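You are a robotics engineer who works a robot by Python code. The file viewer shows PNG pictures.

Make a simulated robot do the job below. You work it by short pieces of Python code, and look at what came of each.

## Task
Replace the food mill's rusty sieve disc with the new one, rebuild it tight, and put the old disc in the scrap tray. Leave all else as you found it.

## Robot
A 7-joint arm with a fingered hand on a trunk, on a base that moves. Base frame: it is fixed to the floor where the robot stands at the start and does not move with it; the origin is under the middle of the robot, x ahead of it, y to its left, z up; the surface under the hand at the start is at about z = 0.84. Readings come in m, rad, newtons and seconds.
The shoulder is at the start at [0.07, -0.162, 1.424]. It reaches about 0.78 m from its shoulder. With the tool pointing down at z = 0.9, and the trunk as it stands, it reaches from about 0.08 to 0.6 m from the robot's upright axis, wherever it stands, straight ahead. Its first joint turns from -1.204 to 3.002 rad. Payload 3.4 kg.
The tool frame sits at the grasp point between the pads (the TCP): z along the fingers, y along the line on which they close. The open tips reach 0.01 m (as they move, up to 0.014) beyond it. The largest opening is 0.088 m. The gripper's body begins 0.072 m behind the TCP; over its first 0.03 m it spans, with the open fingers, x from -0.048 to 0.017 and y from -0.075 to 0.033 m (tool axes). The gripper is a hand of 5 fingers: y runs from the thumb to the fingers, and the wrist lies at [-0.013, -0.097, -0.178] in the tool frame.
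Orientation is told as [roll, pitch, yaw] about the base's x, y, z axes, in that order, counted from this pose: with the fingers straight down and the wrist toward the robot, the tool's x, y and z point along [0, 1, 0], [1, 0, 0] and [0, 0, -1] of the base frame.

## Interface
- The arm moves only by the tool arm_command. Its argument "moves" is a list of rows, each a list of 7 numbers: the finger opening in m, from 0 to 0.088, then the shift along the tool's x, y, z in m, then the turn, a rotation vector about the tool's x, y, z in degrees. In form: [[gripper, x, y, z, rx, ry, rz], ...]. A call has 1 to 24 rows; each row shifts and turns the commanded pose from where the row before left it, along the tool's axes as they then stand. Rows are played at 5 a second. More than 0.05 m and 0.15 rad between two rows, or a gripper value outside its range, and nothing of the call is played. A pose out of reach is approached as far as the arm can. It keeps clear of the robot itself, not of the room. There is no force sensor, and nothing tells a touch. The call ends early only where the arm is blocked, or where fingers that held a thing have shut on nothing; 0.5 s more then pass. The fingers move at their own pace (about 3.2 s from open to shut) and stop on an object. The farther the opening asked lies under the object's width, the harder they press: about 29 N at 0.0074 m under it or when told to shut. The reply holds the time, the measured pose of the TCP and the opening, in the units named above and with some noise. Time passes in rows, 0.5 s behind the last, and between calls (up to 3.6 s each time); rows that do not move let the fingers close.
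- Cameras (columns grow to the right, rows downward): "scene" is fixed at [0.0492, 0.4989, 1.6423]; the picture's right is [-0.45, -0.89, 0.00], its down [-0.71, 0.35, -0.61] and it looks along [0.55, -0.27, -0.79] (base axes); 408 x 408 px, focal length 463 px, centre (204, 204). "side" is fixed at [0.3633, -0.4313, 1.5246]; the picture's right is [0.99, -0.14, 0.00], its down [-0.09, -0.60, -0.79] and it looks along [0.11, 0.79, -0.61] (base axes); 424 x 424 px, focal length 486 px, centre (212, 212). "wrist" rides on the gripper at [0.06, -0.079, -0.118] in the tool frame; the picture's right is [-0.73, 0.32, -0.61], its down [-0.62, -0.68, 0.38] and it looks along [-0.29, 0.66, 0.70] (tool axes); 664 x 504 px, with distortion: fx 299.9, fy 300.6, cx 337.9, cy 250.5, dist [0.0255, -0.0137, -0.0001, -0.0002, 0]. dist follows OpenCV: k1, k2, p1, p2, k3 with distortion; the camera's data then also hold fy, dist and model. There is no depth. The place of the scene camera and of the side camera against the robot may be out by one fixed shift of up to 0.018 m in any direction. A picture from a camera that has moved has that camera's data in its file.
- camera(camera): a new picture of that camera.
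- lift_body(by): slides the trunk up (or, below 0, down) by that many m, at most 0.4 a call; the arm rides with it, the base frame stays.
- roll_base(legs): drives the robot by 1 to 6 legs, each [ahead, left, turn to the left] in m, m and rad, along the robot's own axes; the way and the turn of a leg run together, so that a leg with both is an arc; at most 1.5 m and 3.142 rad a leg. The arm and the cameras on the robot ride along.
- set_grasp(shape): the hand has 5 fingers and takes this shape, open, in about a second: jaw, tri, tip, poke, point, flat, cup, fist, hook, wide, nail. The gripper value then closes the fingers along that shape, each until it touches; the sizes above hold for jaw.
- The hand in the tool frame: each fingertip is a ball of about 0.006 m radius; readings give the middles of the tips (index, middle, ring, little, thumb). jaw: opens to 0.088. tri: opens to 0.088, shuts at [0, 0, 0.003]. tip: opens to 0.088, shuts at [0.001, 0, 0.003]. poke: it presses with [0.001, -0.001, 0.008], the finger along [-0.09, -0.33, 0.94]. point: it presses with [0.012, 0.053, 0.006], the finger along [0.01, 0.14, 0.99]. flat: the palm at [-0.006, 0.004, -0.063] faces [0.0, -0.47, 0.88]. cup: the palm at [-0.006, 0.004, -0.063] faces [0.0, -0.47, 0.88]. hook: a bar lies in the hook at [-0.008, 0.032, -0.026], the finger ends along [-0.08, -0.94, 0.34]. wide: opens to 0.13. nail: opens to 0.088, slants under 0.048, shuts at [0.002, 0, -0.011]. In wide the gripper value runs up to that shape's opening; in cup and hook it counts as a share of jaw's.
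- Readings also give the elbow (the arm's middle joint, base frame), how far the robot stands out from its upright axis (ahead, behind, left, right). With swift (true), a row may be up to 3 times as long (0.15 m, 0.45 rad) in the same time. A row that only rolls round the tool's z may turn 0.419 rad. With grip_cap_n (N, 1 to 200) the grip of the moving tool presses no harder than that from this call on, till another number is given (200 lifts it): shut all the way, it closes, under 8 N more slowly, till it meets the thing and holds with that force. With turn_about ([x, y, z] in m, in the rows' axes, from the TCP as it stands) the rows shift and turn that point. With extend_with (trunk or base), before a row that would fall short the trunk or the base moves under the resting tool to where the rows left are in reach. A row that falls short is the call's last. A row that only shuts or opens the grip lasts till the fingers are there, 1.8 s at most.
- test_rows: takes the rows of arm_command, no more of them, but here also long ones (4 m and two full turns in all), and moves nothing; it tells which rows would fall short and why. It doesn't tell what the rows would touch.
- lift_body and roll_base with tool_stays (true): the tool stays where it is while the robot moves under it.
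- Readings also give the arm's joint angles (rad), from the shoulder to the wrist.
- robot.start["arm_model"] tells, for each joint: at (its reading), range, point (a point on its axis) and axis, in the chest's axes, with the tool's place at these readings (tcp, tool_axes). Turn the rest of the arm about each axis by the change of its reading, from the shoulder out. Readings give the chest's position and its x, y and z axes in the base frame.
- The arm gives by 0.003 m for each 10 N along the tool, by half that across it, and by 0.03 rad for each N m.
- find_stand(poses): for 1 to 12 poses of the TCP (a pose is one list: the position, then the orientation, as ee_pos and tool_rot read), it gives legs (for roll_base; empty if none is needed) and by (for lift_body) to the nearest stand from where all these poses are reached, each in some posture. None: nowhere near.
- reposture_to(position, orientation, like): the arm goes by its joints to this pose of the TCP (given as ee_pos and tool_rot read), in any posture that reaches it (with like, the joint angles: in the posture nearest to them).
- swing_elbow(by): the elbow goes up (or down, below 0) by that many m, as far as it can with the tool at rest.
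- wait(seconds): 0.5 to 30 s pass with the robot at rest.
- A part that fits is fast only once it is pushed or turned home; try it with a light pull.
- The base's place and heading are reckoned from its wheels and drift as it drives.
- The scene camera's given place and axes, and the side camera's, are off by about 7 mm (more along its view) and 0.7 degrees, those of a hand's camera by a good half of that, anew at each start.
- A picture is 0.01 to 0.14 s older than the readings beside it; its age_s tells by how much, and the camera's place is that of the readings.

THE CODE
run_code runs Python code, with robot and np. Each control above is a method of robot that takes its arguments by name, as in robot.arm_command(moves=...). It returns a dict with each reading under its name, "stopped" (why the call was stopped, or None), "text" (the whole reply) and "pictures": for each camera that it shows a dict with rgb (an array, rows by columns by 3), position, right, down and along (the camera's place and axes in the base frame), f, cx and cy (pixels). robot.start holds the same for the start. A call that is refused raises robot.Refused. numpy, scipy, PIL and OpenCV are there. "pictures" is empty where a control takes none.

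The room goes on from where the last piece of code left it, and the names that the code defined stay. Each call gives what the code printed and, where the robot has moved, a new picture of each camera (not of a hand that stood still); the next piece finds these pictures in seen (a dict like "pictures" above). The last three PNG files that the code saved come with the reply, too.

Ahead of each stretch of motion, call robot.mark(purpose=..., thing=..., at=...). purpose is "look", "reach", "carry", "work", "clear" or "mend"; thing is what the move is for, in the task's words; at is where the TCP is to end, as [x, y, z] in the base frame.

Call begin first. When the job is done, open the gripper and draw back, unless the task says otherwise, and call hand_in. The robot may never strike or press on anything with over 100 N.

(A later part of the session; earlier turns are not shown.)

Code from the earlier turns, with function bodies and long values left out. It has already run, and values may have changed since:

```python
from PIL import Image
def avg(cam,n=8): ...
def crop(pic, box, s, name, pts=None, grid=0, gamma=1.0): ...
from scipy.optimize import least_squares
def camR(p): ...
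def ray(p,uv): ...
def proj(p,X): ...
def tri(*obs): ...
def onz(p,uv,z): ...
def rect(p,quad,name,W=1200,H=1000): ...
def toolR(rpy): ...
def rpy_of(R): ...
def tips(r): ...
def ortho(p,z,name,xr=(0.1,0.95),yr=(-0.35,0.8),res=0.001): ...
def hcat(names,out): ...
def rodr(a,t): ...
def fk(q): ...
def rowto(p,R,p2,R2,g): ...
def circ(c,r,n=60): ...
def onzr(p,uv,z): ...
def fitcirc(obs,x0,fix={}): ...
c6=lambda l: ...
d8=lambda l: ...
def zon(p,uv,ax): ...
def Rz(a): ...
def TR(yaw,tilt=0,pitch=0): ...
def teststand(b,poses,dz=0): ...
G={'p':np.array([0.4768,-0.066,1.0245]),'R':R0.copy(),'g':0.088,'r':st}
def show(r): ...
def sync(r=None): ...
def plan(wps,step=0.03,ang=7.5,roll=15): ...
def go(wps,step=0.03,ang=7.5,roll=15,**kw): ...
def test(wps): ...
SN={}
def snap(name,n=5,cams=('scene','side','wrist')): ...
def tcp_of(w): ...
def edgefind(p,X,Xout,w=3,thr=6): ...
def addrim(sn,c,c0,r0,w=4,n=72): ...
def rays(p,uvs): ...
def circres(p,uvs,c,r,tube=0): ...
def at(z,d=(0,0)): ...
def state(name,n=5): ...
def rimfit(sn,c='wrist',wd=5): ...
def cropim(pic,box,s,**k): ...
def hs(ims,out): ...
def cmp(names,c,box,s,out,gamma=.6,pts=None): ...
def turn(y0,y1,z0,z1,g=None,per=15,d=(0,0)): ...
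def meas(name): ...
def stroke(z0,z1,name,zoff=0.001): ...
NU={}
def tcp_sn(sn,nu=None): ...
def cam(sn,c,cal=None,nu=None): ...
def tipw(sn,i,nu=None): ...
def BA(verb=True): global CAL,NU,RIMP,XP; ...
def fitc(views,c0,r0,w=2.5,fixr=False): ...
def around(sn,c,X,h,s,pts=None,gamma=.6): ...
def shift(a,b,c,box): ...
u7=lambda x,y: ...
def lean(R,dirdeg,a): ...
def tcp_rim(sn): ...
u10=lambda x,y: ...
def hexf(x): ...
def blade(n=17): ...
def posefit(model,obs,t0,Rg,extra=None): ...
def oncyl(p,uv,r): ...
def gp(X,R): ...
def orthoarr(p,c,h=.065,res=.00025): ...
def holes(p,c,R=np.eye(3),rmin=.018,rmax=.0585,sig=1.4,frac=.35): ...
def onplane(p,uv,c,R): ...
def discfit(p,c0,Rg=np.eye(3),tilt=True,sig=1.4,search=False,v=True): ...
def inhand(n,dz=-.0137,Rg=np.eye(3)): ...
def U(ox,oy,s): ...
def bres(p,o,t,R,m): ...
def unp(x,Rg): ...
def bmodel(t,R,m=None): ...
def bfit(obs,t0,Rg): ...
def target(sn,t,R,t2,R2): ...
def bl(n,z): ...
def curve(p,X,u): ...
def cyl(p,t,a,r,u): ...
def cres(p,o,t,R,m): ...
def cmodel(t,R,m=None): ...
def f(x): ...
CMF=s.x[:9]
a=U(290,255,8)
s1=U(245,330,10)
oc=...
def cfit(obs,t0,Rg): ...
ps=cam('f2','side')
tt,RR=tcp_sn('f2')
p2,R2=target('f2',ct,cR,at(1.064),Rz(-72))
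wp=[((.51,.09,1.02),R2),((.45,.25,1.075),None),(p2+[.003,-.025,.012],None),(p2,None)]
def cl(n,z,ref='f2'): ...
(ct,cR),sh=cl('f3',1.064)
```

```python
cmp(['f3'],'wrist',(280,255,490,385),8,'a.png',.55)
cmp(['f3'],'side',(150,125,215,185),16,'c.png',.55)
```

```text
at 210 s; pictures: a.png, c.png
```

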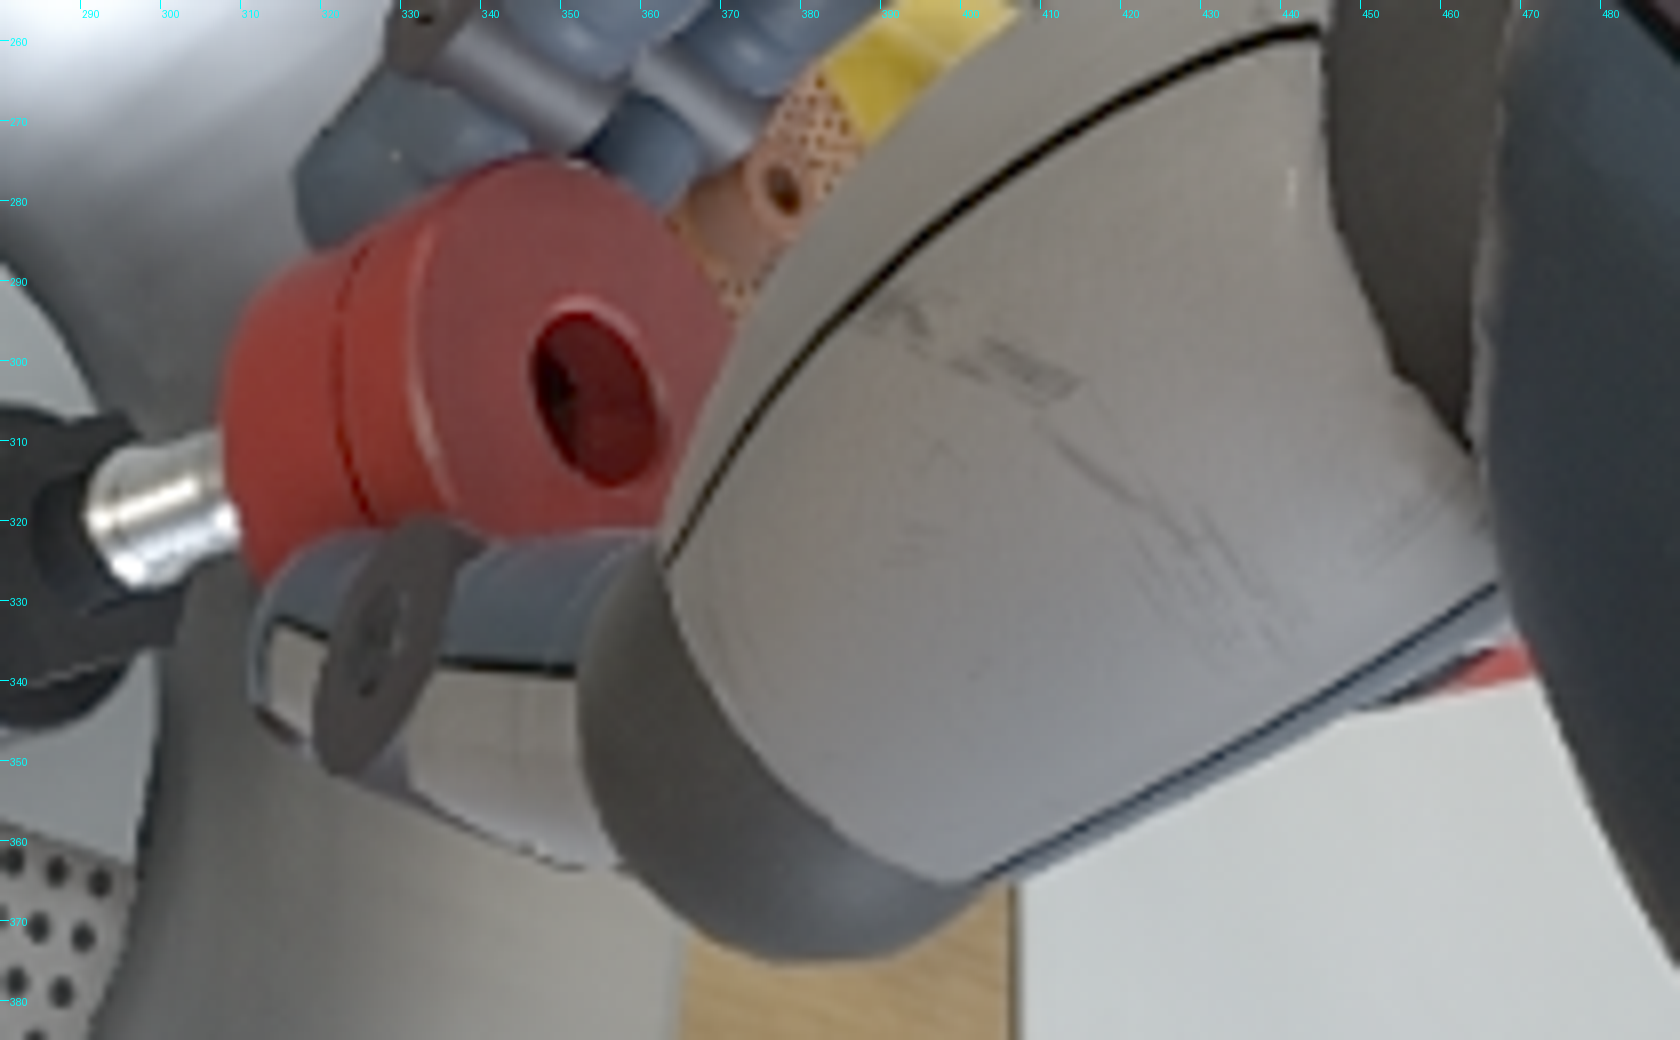

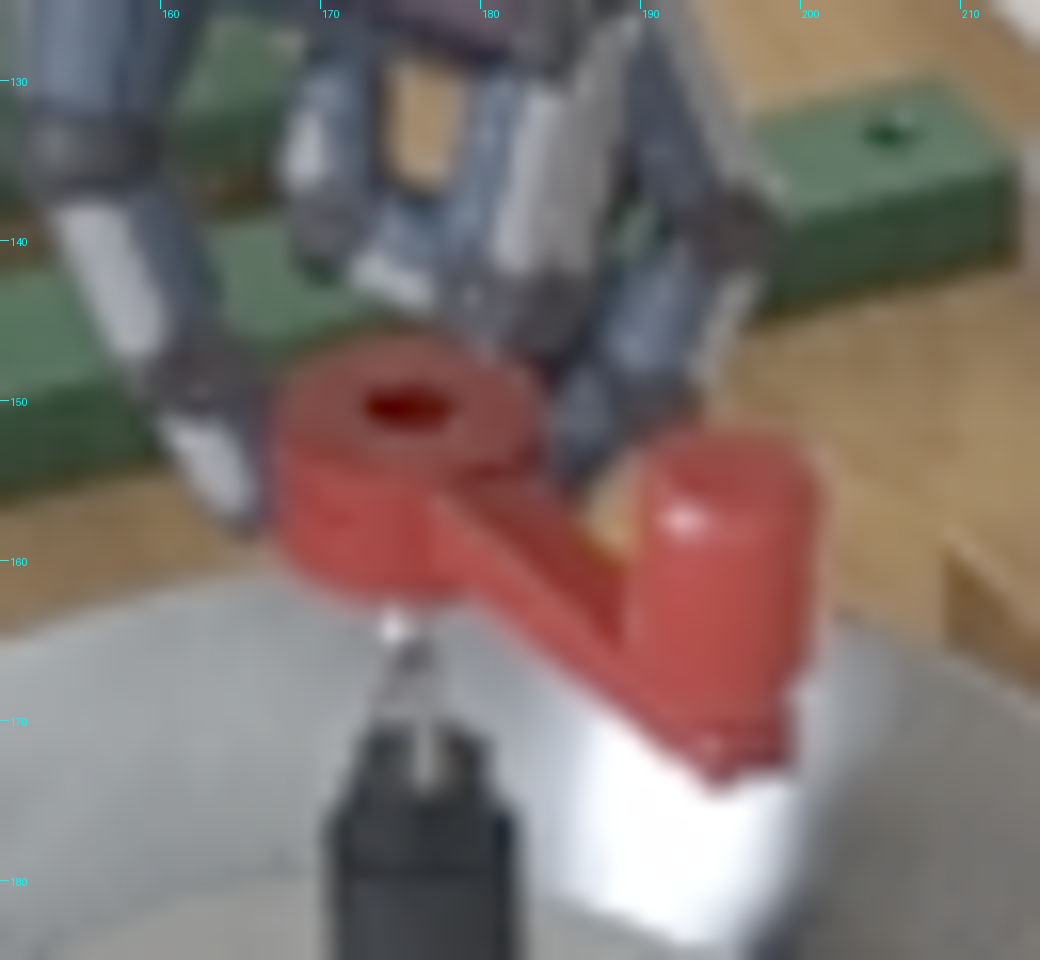

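```python
a=U(280,255,8);s1=U(150,125,16)
oc={'hole':a((597,396)),'topc':a((545,153),(650,200),(725,300)),'botc':a((219,430),(232,510),(250,315)),'hs':a((390,215)),'ks':a((1440,699),(1525,681))}
ct,cR=cfit([(cam('f3','wrist'),oc),(cam('f3','side'),{'hole':s1((408,405)),'kc':s1((732,482)),'corner':s1((718,797)),'botc':s1((400,607),(310,585)),'hs':s1((270,470)),'ks':s1((637,560),(818,520))})],at(1.064),Rz(-62))
tt,RR=tcp_sn('f3');print((RR.T@(ct-tt)*1000).round(1),np.degrees(RR.T@cR[:,2]).round(1))
p2,R2=target('f3',ct,cR,at(1.042),Rz(-73));print(p2-G['p'],np.degrees(rpy_of(R2)))
r=go([(p2+[0,0,.011],R2,None,.006),(p2,None,None,.006)]);state('f4');t=tcp_rim('f4');NU['f4']=np.r_[t-tcp_sn('f4')[0],0,0,0]
pts=cmodel(at(1.042),Rz(-72))
cmp(['f4'],'wrist',(280,255,490,385),8,'a.png',.55,pts=pts)
cmp(['f4'],'side',(150,135,215,195),16,'c.png',.55,pts=pts)
```

```text
crank [0.4178 0.3741 1.0618] yaw -62.2 tilt [ 0. -0.] res 0.51
[-6.9  1.1 -7.4] [ -3.6   1.6 -57.2]
[ 0.0006118   0.00422756 -0.0198002 ] [-3.38292176 -1.81720829 -6.91888698]
t 211.4 pos [0.4166, 0.3856, 1.0321] rpy [-3.7 -1.8 -7. ] w 0.0173 err mm [-0.4 -0.1 -1.9] deg [-0.3  0.  -0.1] stop None
f4 settled [0.4179 0.3856 1.0333] [-3.64 -1.68 -6.91] err [ 0.9 -0.2 -0.7] tips [[0.0064, 0.0105, 0.0031], [-0.0084, 0.016, 0.0032], [-0.0212, -0.0027, -0.0549], [-0.031, -0.0044, -0.0587], [0.0009, -0.0174, 0.0019]]
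rim in f4 wrist [0.4182 0.3782 0.9776] inl 66 87
tcp by rim [0.4169 0.3856 1.0346] vs cmd [-0.1 -0.1  0.5]
at 211 s; pictures: scene, wrist, side, a.png, c.png
```

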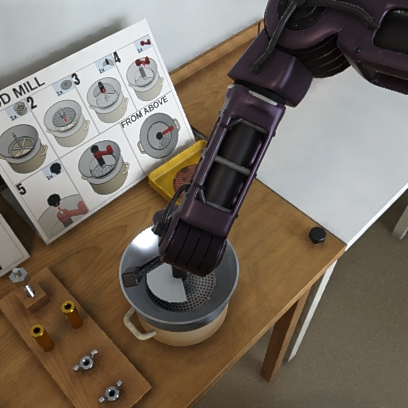

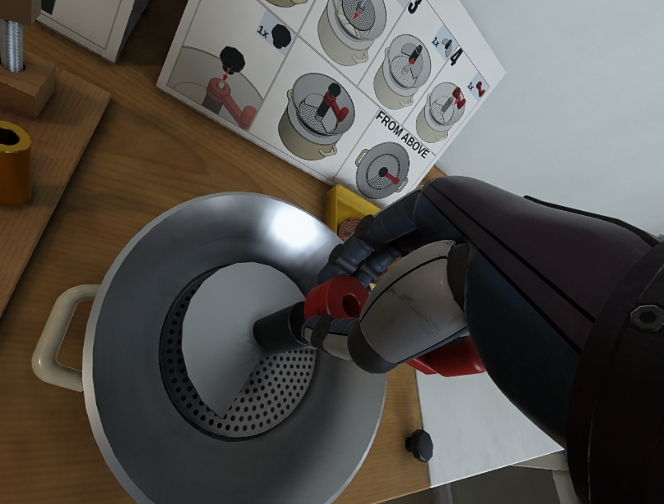

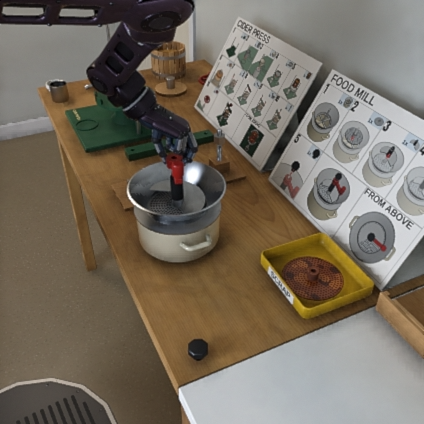

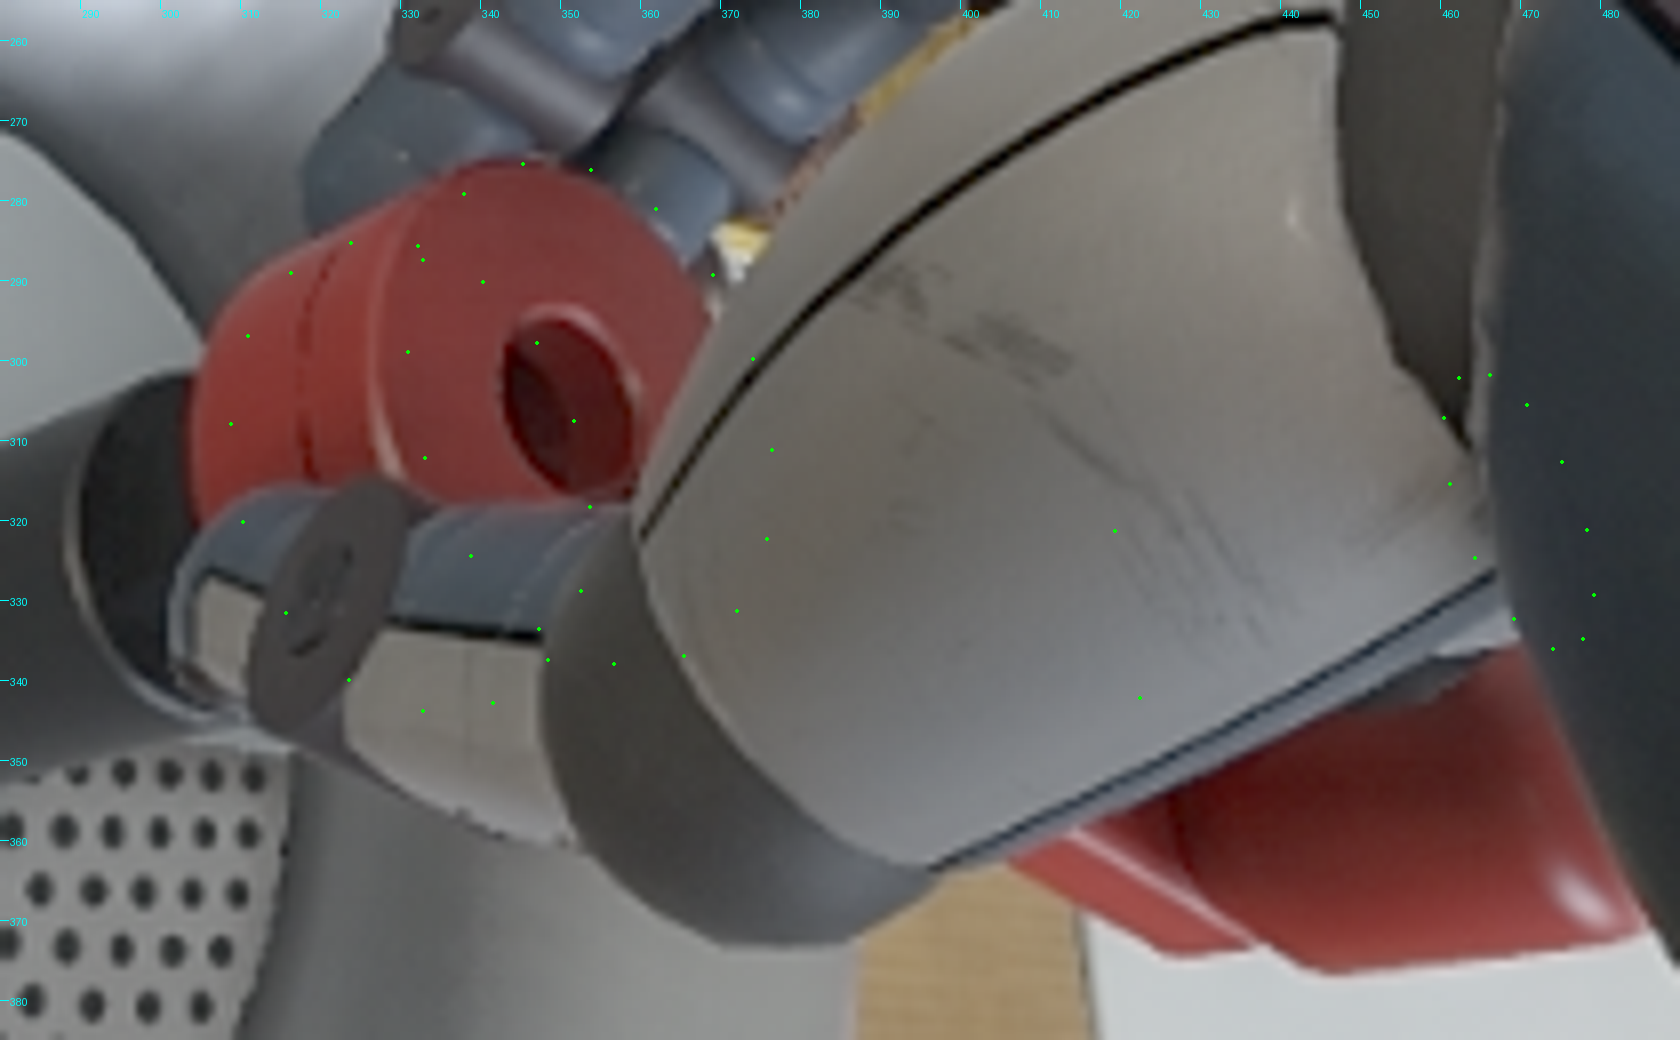

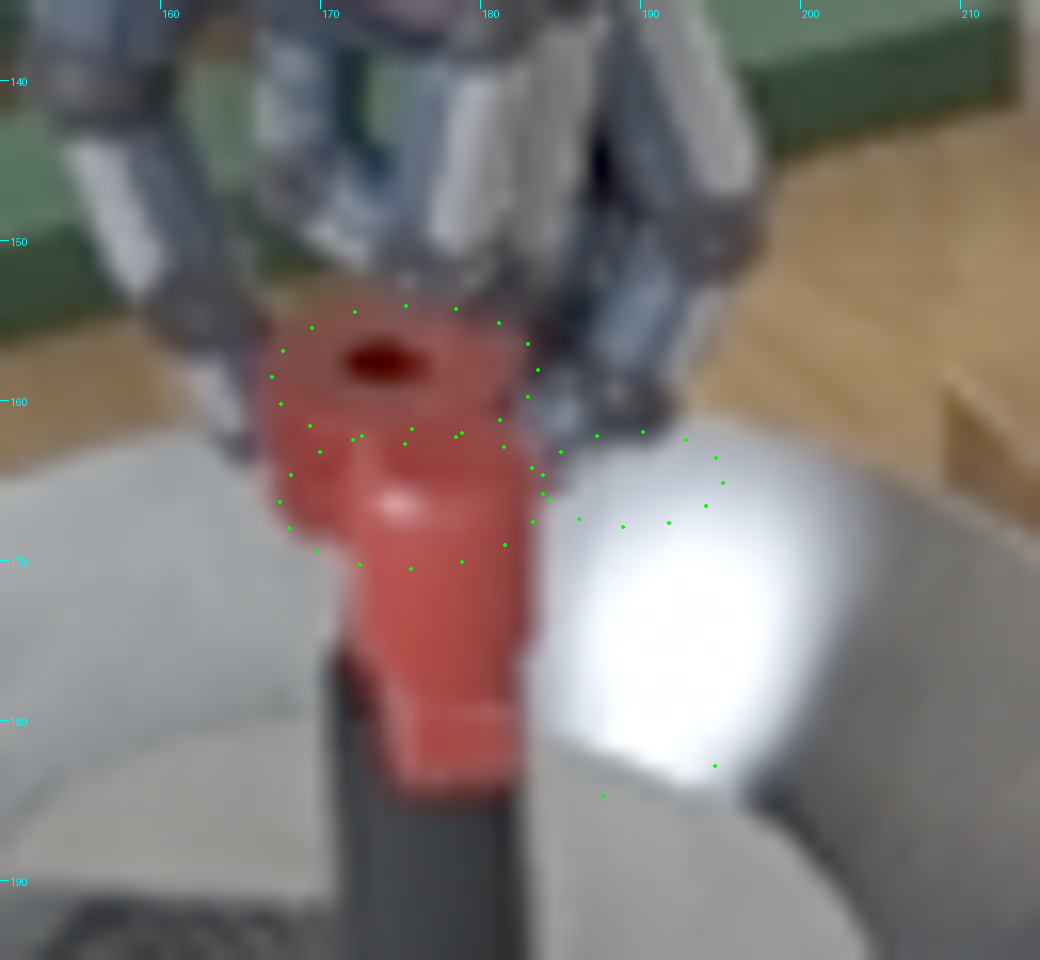

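```python
a=U(280,255,8);s1=U(150,135,16)
oc={'hole':a((570,405)),'topc':a((515,155),(620,200),(705,300)),'botc':a((187,420),(197,510),(215,315)),'hs':a((360,217)),'ks':a((1350,974),(1580,948)),'corner':a((1170,958))}
ct,cR=cfit([(cam('f4','wrist'),oc),(cam('f4','side'),{'hole':s1((385,360)),'corner':s1((400,800)),'ks':s1((535,600))})],at(1.042),Rz(-85))
r=go([(None,None),(None,None),(None,None),(None,None)],grip_cap_n=14);state('f5')
r=robot.wait(seconds=.7);show(r);state('f6')
cmp(['f4','f5','f6'],'side',(160,145,205,195),13,'c.png',.55)
cmp(['f6'],'wrist',(280,255,490,385),8,'a.png',.55)
```

```text
crank [0.415  0.3819 1.043 ] yaw -87.4 tilt [-0.1  2.6] res 0.73
t 212.5 pos [0.4166, 0.386, 1.0323] rpy [-3.6 -1.9 -6.9] w 0.0186 err mm [-0.4  0.3 -1.7] deg [-0.2 -0.  -0. ] stop None
f5 settled [0.4179 0.386  1.0336] [-3.62 -1.72 -6.86] err [ 0.9  0.2 -0.4] tips [[0.0064, 0.0105, 0.0031], [-0.0085, 0.0169, 0.0036], [-0.0212, -0.0027, -0.0549], [-0.031, -0.0044, -0.0587], [-0.0004, -0.0166, 0.0019]]
t 213.2 pos [0.4166, 0.3859, 1.0323] rpy [-3.6 -1.9 -6.9] w 0.0186 err mm [-0.4  0.2 -1.7] deg [-0.2 -0.1  0. ] stop None
f6 settled [0.4179 0.386  1.0336] [-3.63 -1.71 -6.87] err [ 0.9  0.2 -0.4] tips [[0.0064, 0.0105, 0.0031], [-0.0085, 0.0169, 0.0036], [-0.0212, -0.0027, -0.0549], [-0.031, -0.0044, -0.0587], [-0.0005, -0.0181, 0.0022]]
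at 213 s; pictures: scene, wrist, side, c.png, a.png
```

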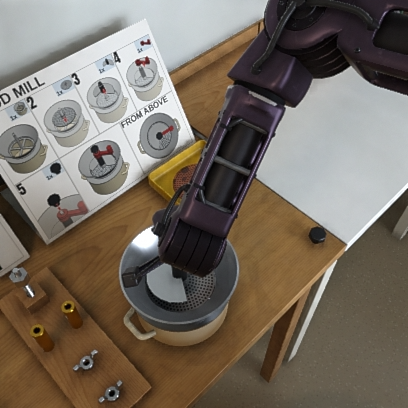

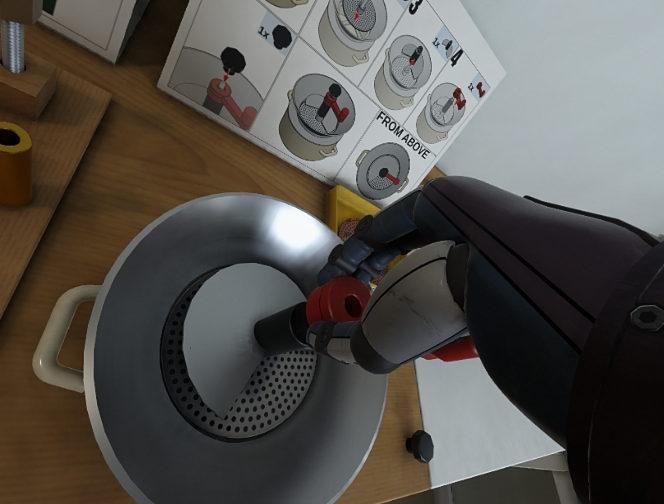

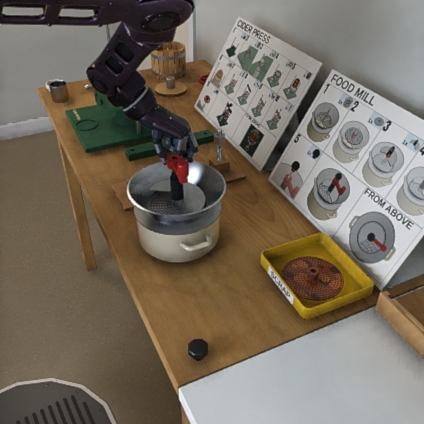

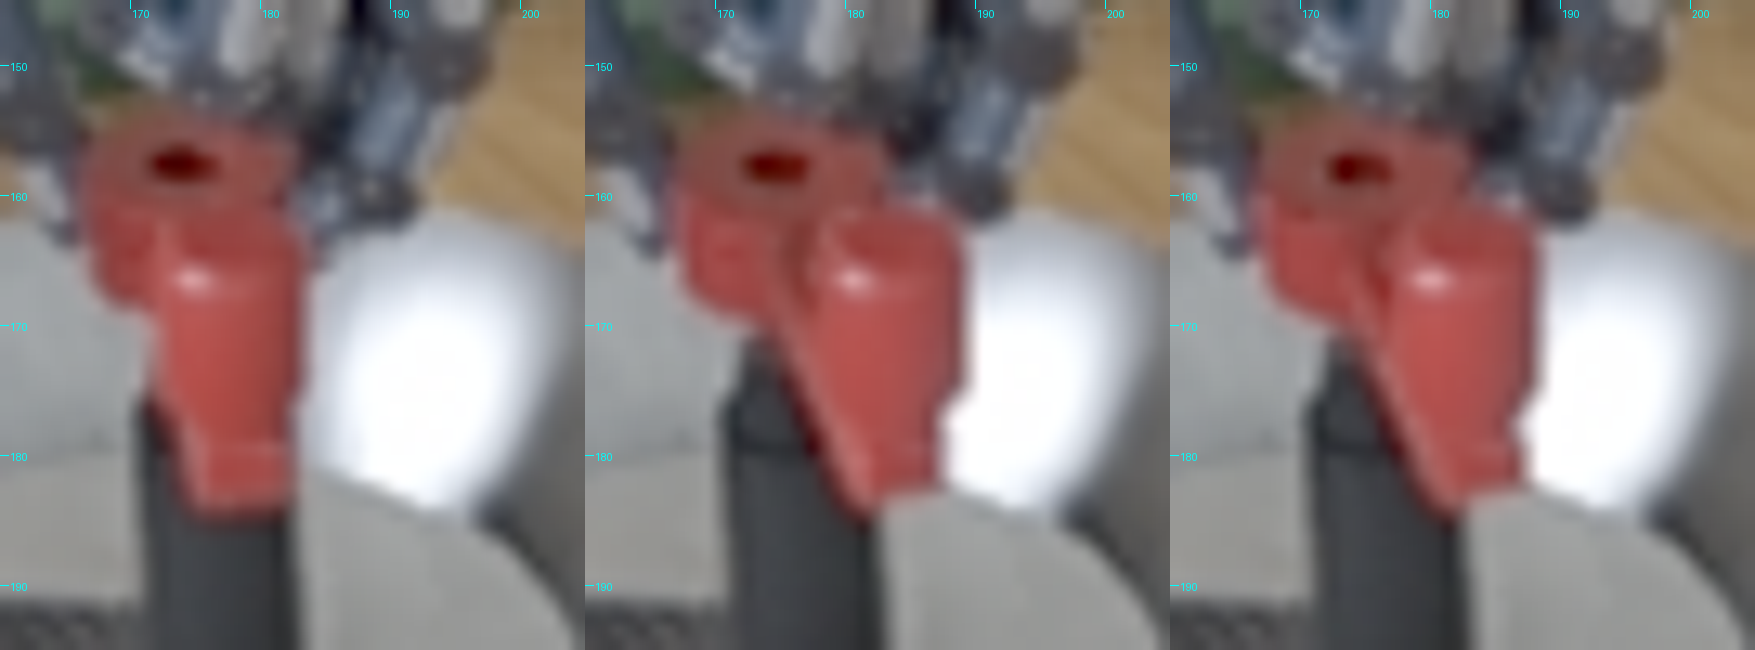

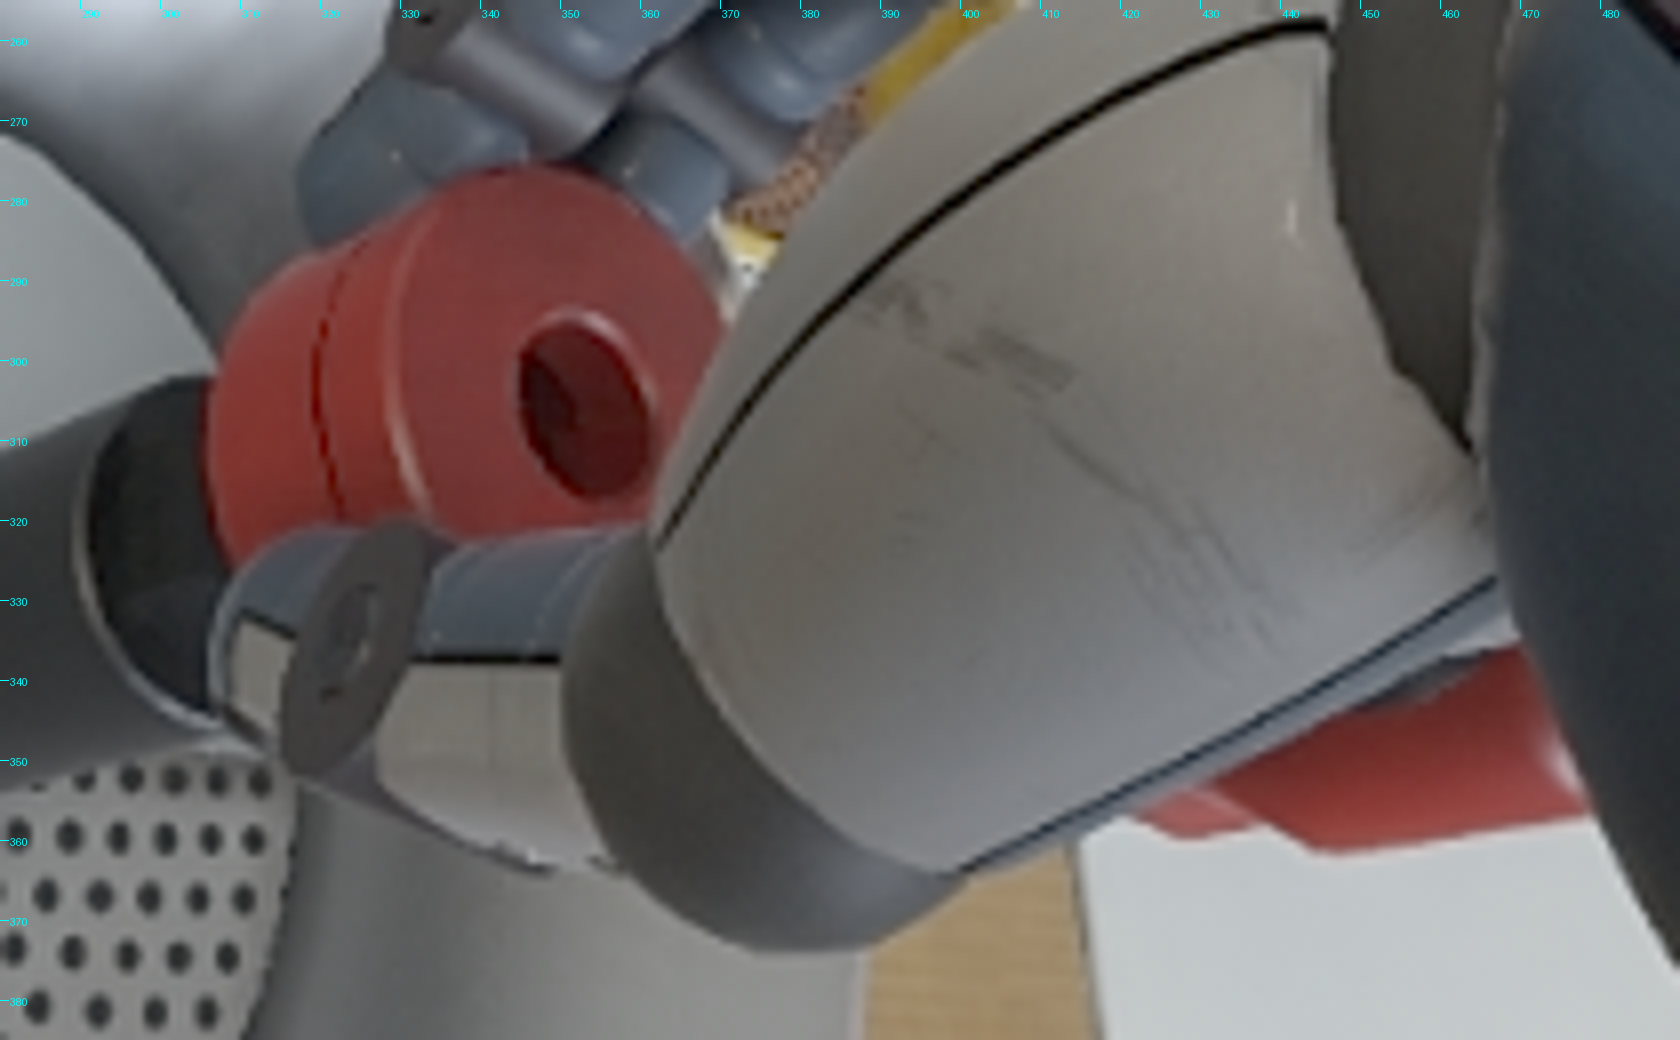

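```python
a=U(280,255,8);s1=U(160-90,145,13)
oc={'hole':a((587,407)),'topc':a((530,163),(630,200),(722,305)),'botc':a((204,425),(214,510),(232,325)),'hs':a((380,221)),'ks':a((1350,852),(1540,827)),'corner':a((1185,838))}
ct,cR=cfit([(cam('f6','wrist'),oc),(cam('f6','side'),{'hole':s1((1360,168)),'corner':s1((1445,521)),'ks':s1((1543,320))})],at(1.042),Rz(-80))
p2,R2=target('f6',ct,cR,at(1.040),Rz(-72.5));print(p2-G['p'],np.degrees(rpy_of(R2)))
p2[:2]=G['p'][:2]+(p2-G['p'])[:2]*.85
r=go([(p2,R2),(None,None)],ang=1.7);state('f7');t=tcp_rim('f7');NU['f7']=np.r_[t-tcp_sn('f7')[0],0,0,0]
pts=cmodel(at(1.040),Rz(-72));cfit([(cam('f7','wrist'),oc)],at(1.04),Rz(-72))
cmp(['f7'],'wrist',(280,255,490,385),8,'a.png',.55,pts=pts)
cmp(['f7'],'side',(150,135,215,195),16,'c.png',.55,pts=pts)
```

```text
crank [0.4163 0.381  1.0422] yaw -80.3 tilt [-0.8  2.7] res 0.68
[ 6.08276960e-05 -2.22101251e-03 -1.96038789e-03] [-0.80306833 -0.6676922   0.81181433]
t 214.7 pos [0.4174, 0.3841, 1.0301] rpy [-1.  -0.7  0.9] w 0.0189 err mm [ 0.3  0.2 -2. ] deg [-0.2 -0.   0. ] stop None
f7 settled [0.4176 0.3841 1.0324] [-1.06 -0.48  0.94] err [0.5 0.3 0.3] tips [[0.008, 0.0107, 0.0027], [-0.0085, 0.0169, 0.0036], [-0.0212, -0.0027, -0.0549], [-0.031, -0.0044, -0.0587], [0.0004, -0.017, 0.0021]]
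rim in f7 wrist [0.4178 0.3783 0.9795] inl 67 83
tcp by rim [0.417  0.384  1.0317] vs cmd [-0.1  0.2 -0.4]
crank [0.4153 0.379  1.0413] yaw -72.0 tilt [ 0.8 -0.3] res 0.37
at 215 s; pictures: scene, wrist, side, a.png, c.png
```

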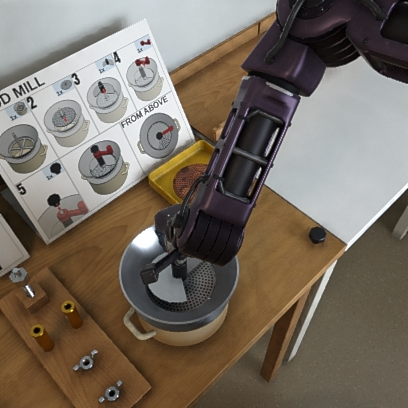

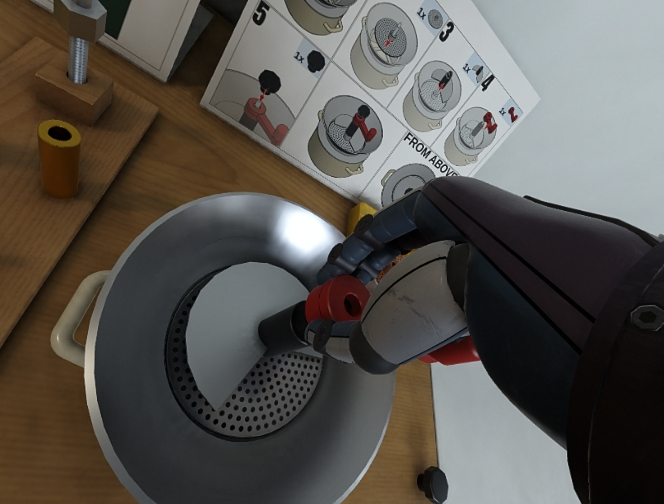

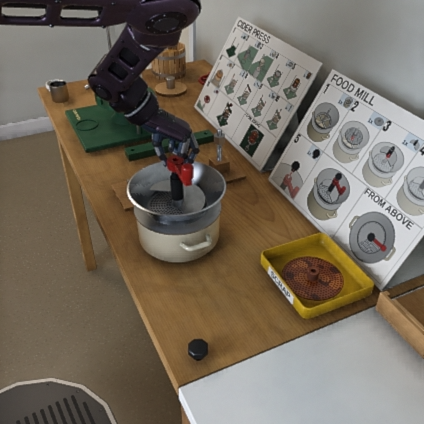

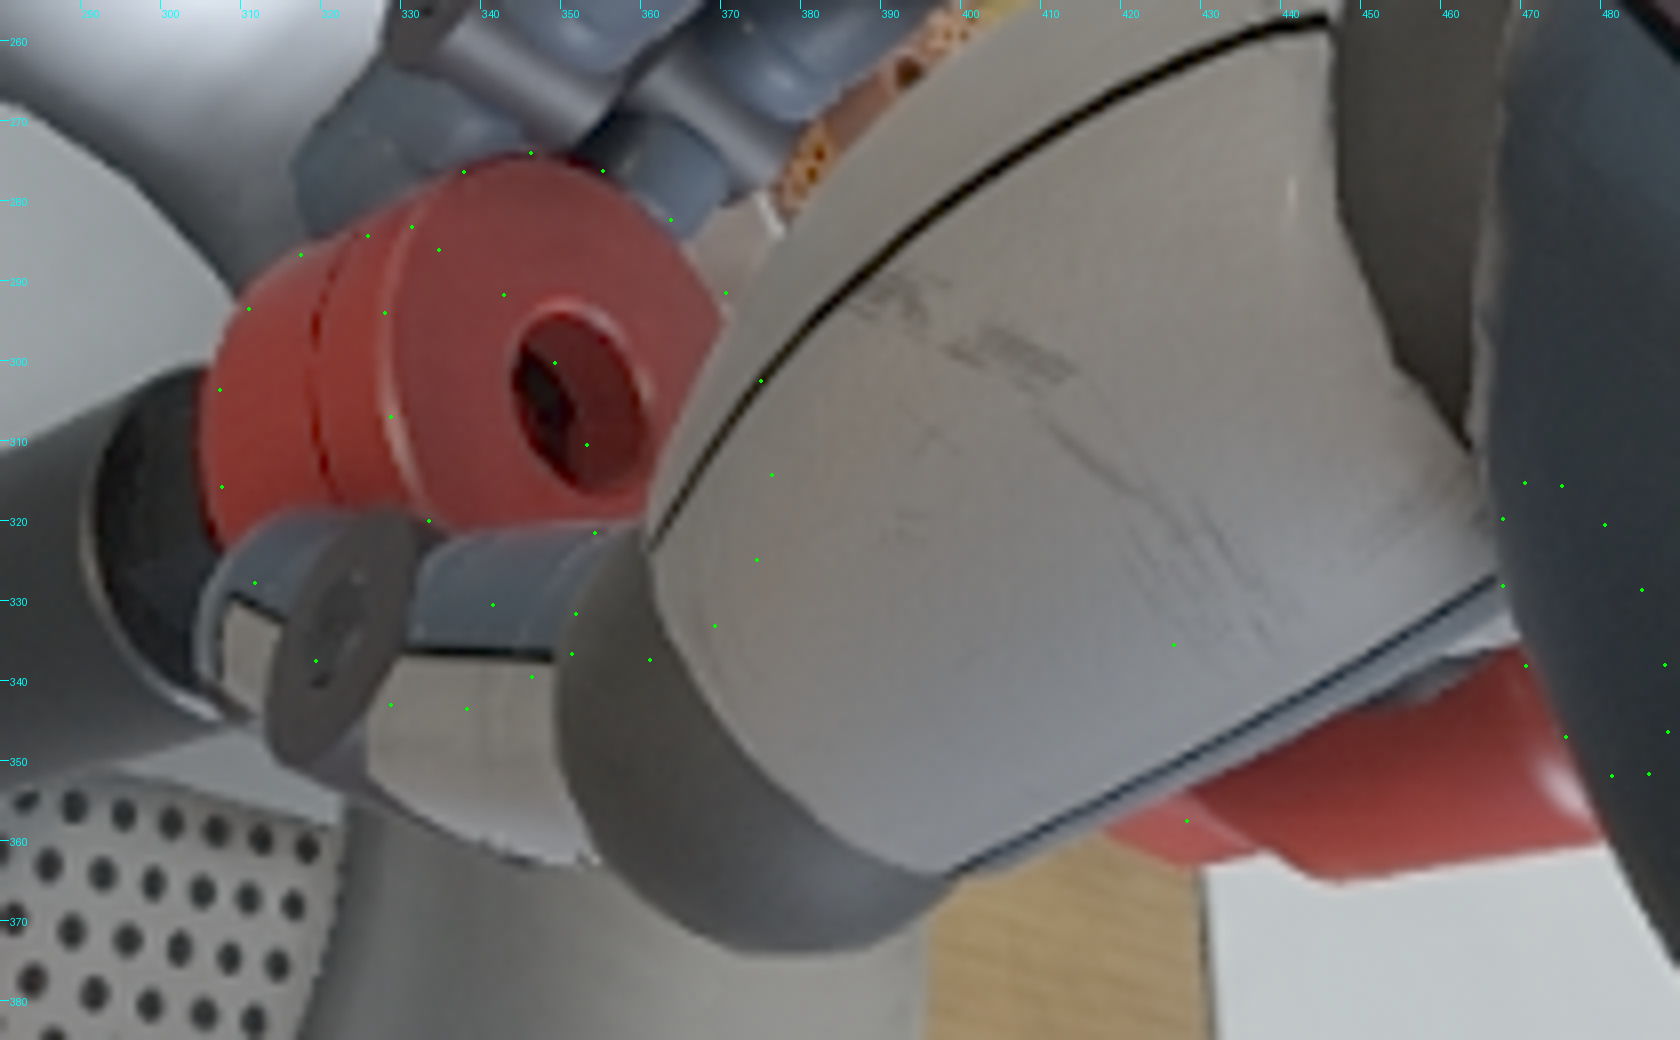

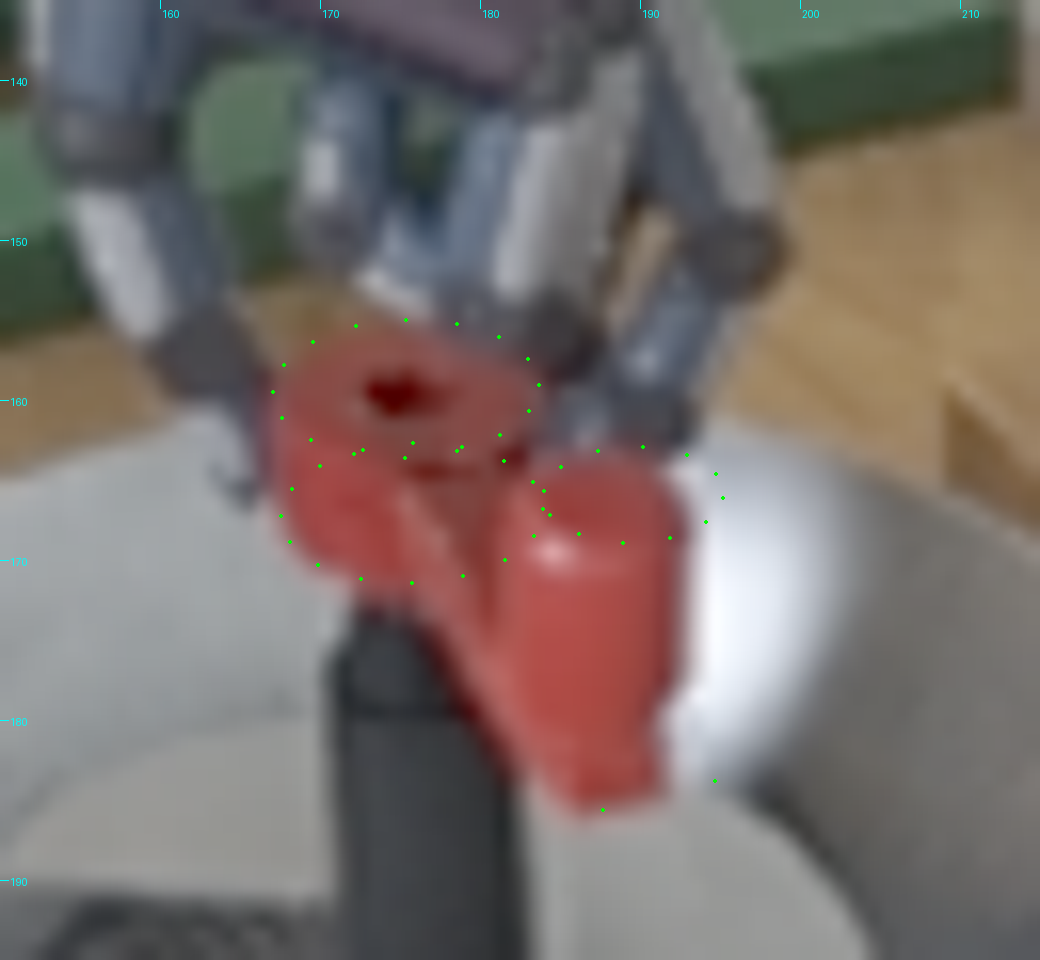

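```python
import inspect
t=np.array([0.4168,0.379,1.040])
pts=cmodel(t,Rz(-74.5))
hs([around('f7','wrist',t+[0.005,-0.02,0],130,3,pts),around('f7','side',t+[0.005,-0.02,0],55,7,pts),around('f7','scene',t+[0.005,-0.02,0],55,7,pts)],'a.png')
Image.fromarray(SN['f7']['side']['rgb'].astype(np.uint8)).resize((848,848)).save('b.png')
```

```text
at 215 s; pictures: b.png
```

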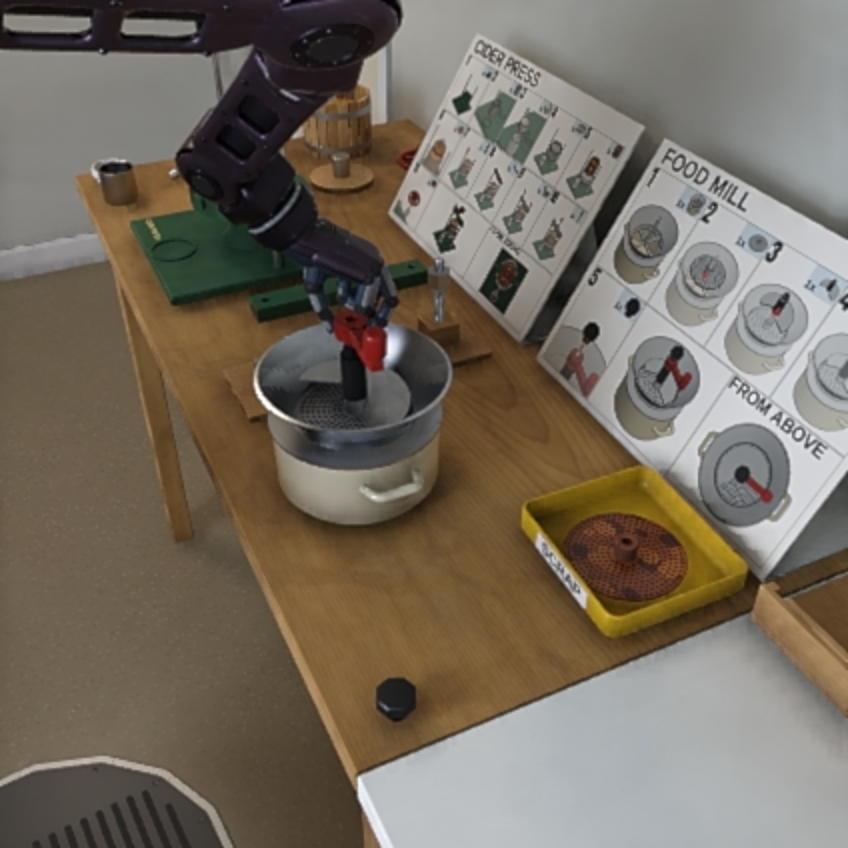

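View a.png

```text
The path a.png is not an absolute path, it should start with `/`. Maybe you meant /a.png?
```

```python
import os;print(os.getcwd())
hs([around('f7','wrist',t+[0.005,-0.02,0],130,3,pts),around('f7','side',t+[0.005,-0.02,0],50,7,pts),around('f7','scene',t+[0.005,-0.02,0],50,7,pts)],'a.png')
```

```text
/workdir/runs/start0
at 215 s; pictures: none, as the robot has not moved
```

View /workdir/runs/start0/a.png

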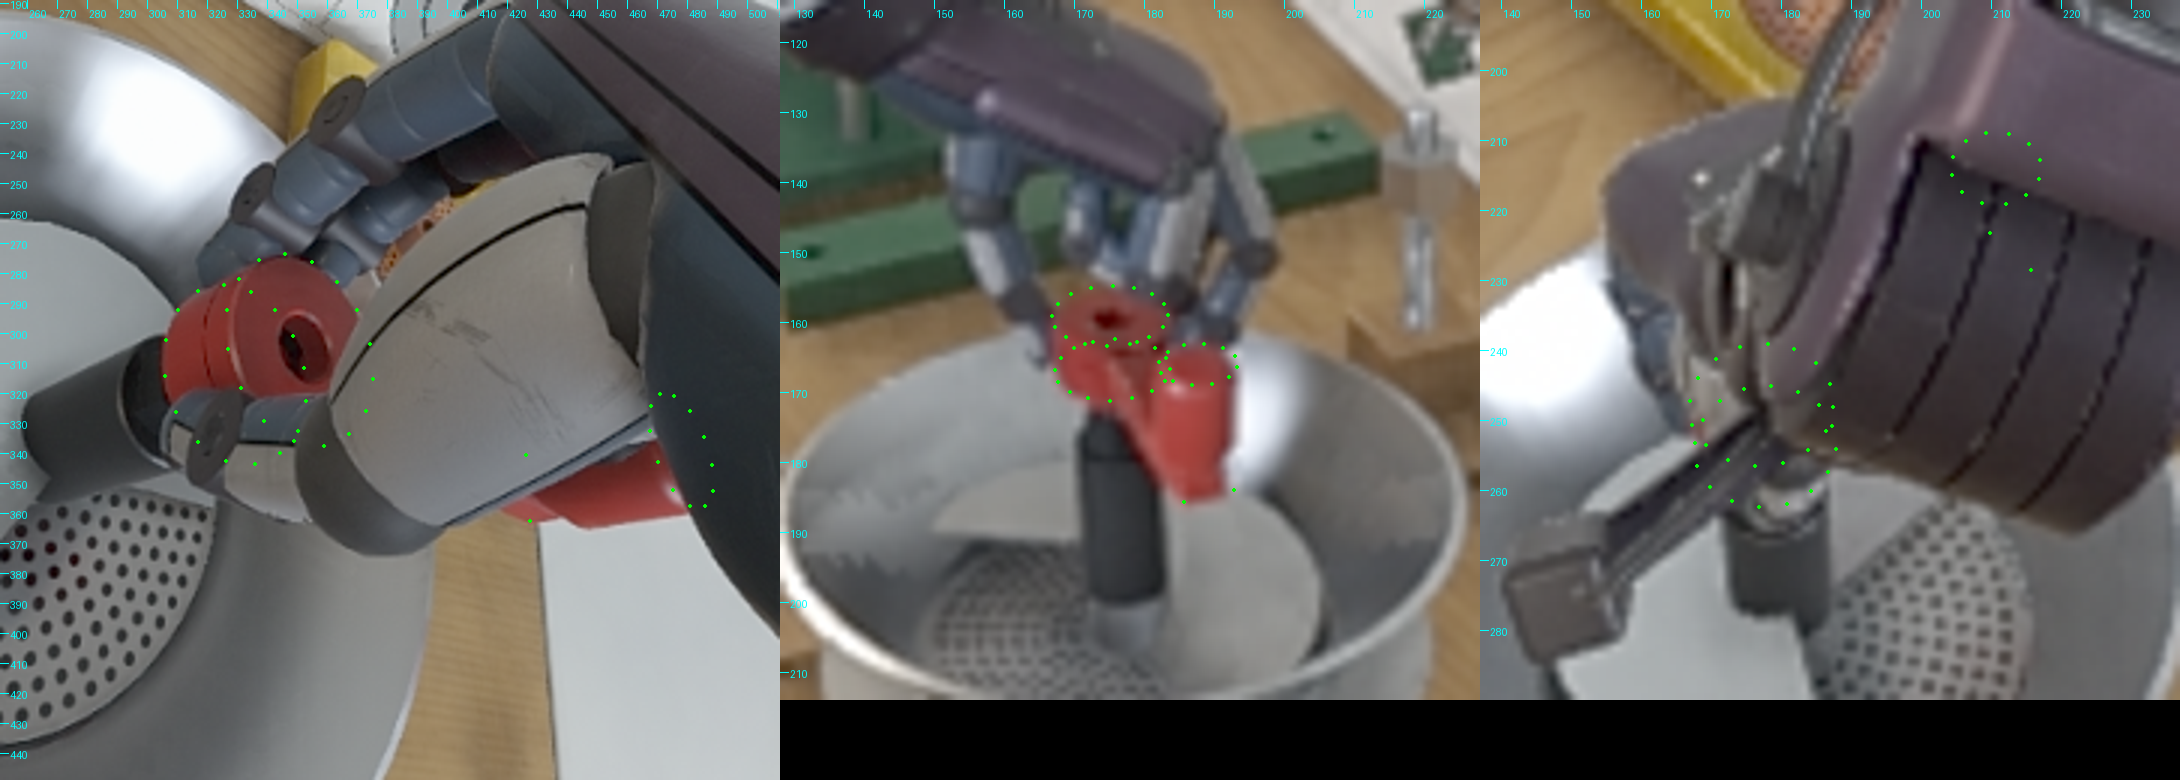

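```python
p2,R2=target('f7',t,Rz(-74.3),at(1.032),Rz(-72))
print(p2,np.degrees(rpy_of(R2)))
robot.mark(purpose='carry',thing='crank',at=[float(p2[0]),float(p2[1]),1.010])
go([(p2,R2,None,0.002),(p2-[0,0,0.007],None,None,0.00175)])
state('f8')
tt=at(1.025);pts=cmodel(tt,Rz(-72))
hs([around('f8','wrist',tt+[0.005,-0.02,0],130,3,pts),around('f8','side',tt+[0.005,-0.02,0],50,7,pts)],'f8.png')
```

```text
[0.41725746 0.3830604  1.02407206] [-0.80306833 -0.6676922   3.11181433]
t 216.7 pos [0.4164, 0.3846, 1.0181] rpy [-0.7 -0.6  3. ] w 0.0192 err mm [-0.9  1.5  1. ] deg [ 0.1  0.1 -0.1] stop None
f8 settled [0.4166 0.3852 1.0191] [-0.9  -0.5   3.06] err [-0.6  2.1  2. ] tips [[0.008, 0.0107, 0.0027], [-0.0082, 0.0167, 0.0019], [-0.0212, -0.0027, -0.0549], [-0.031, -0.0044, -0.0587], [0.0004, -0.017, 0.0021]]
at 217 s; pictures: scene, wrist, side, f8.png
```

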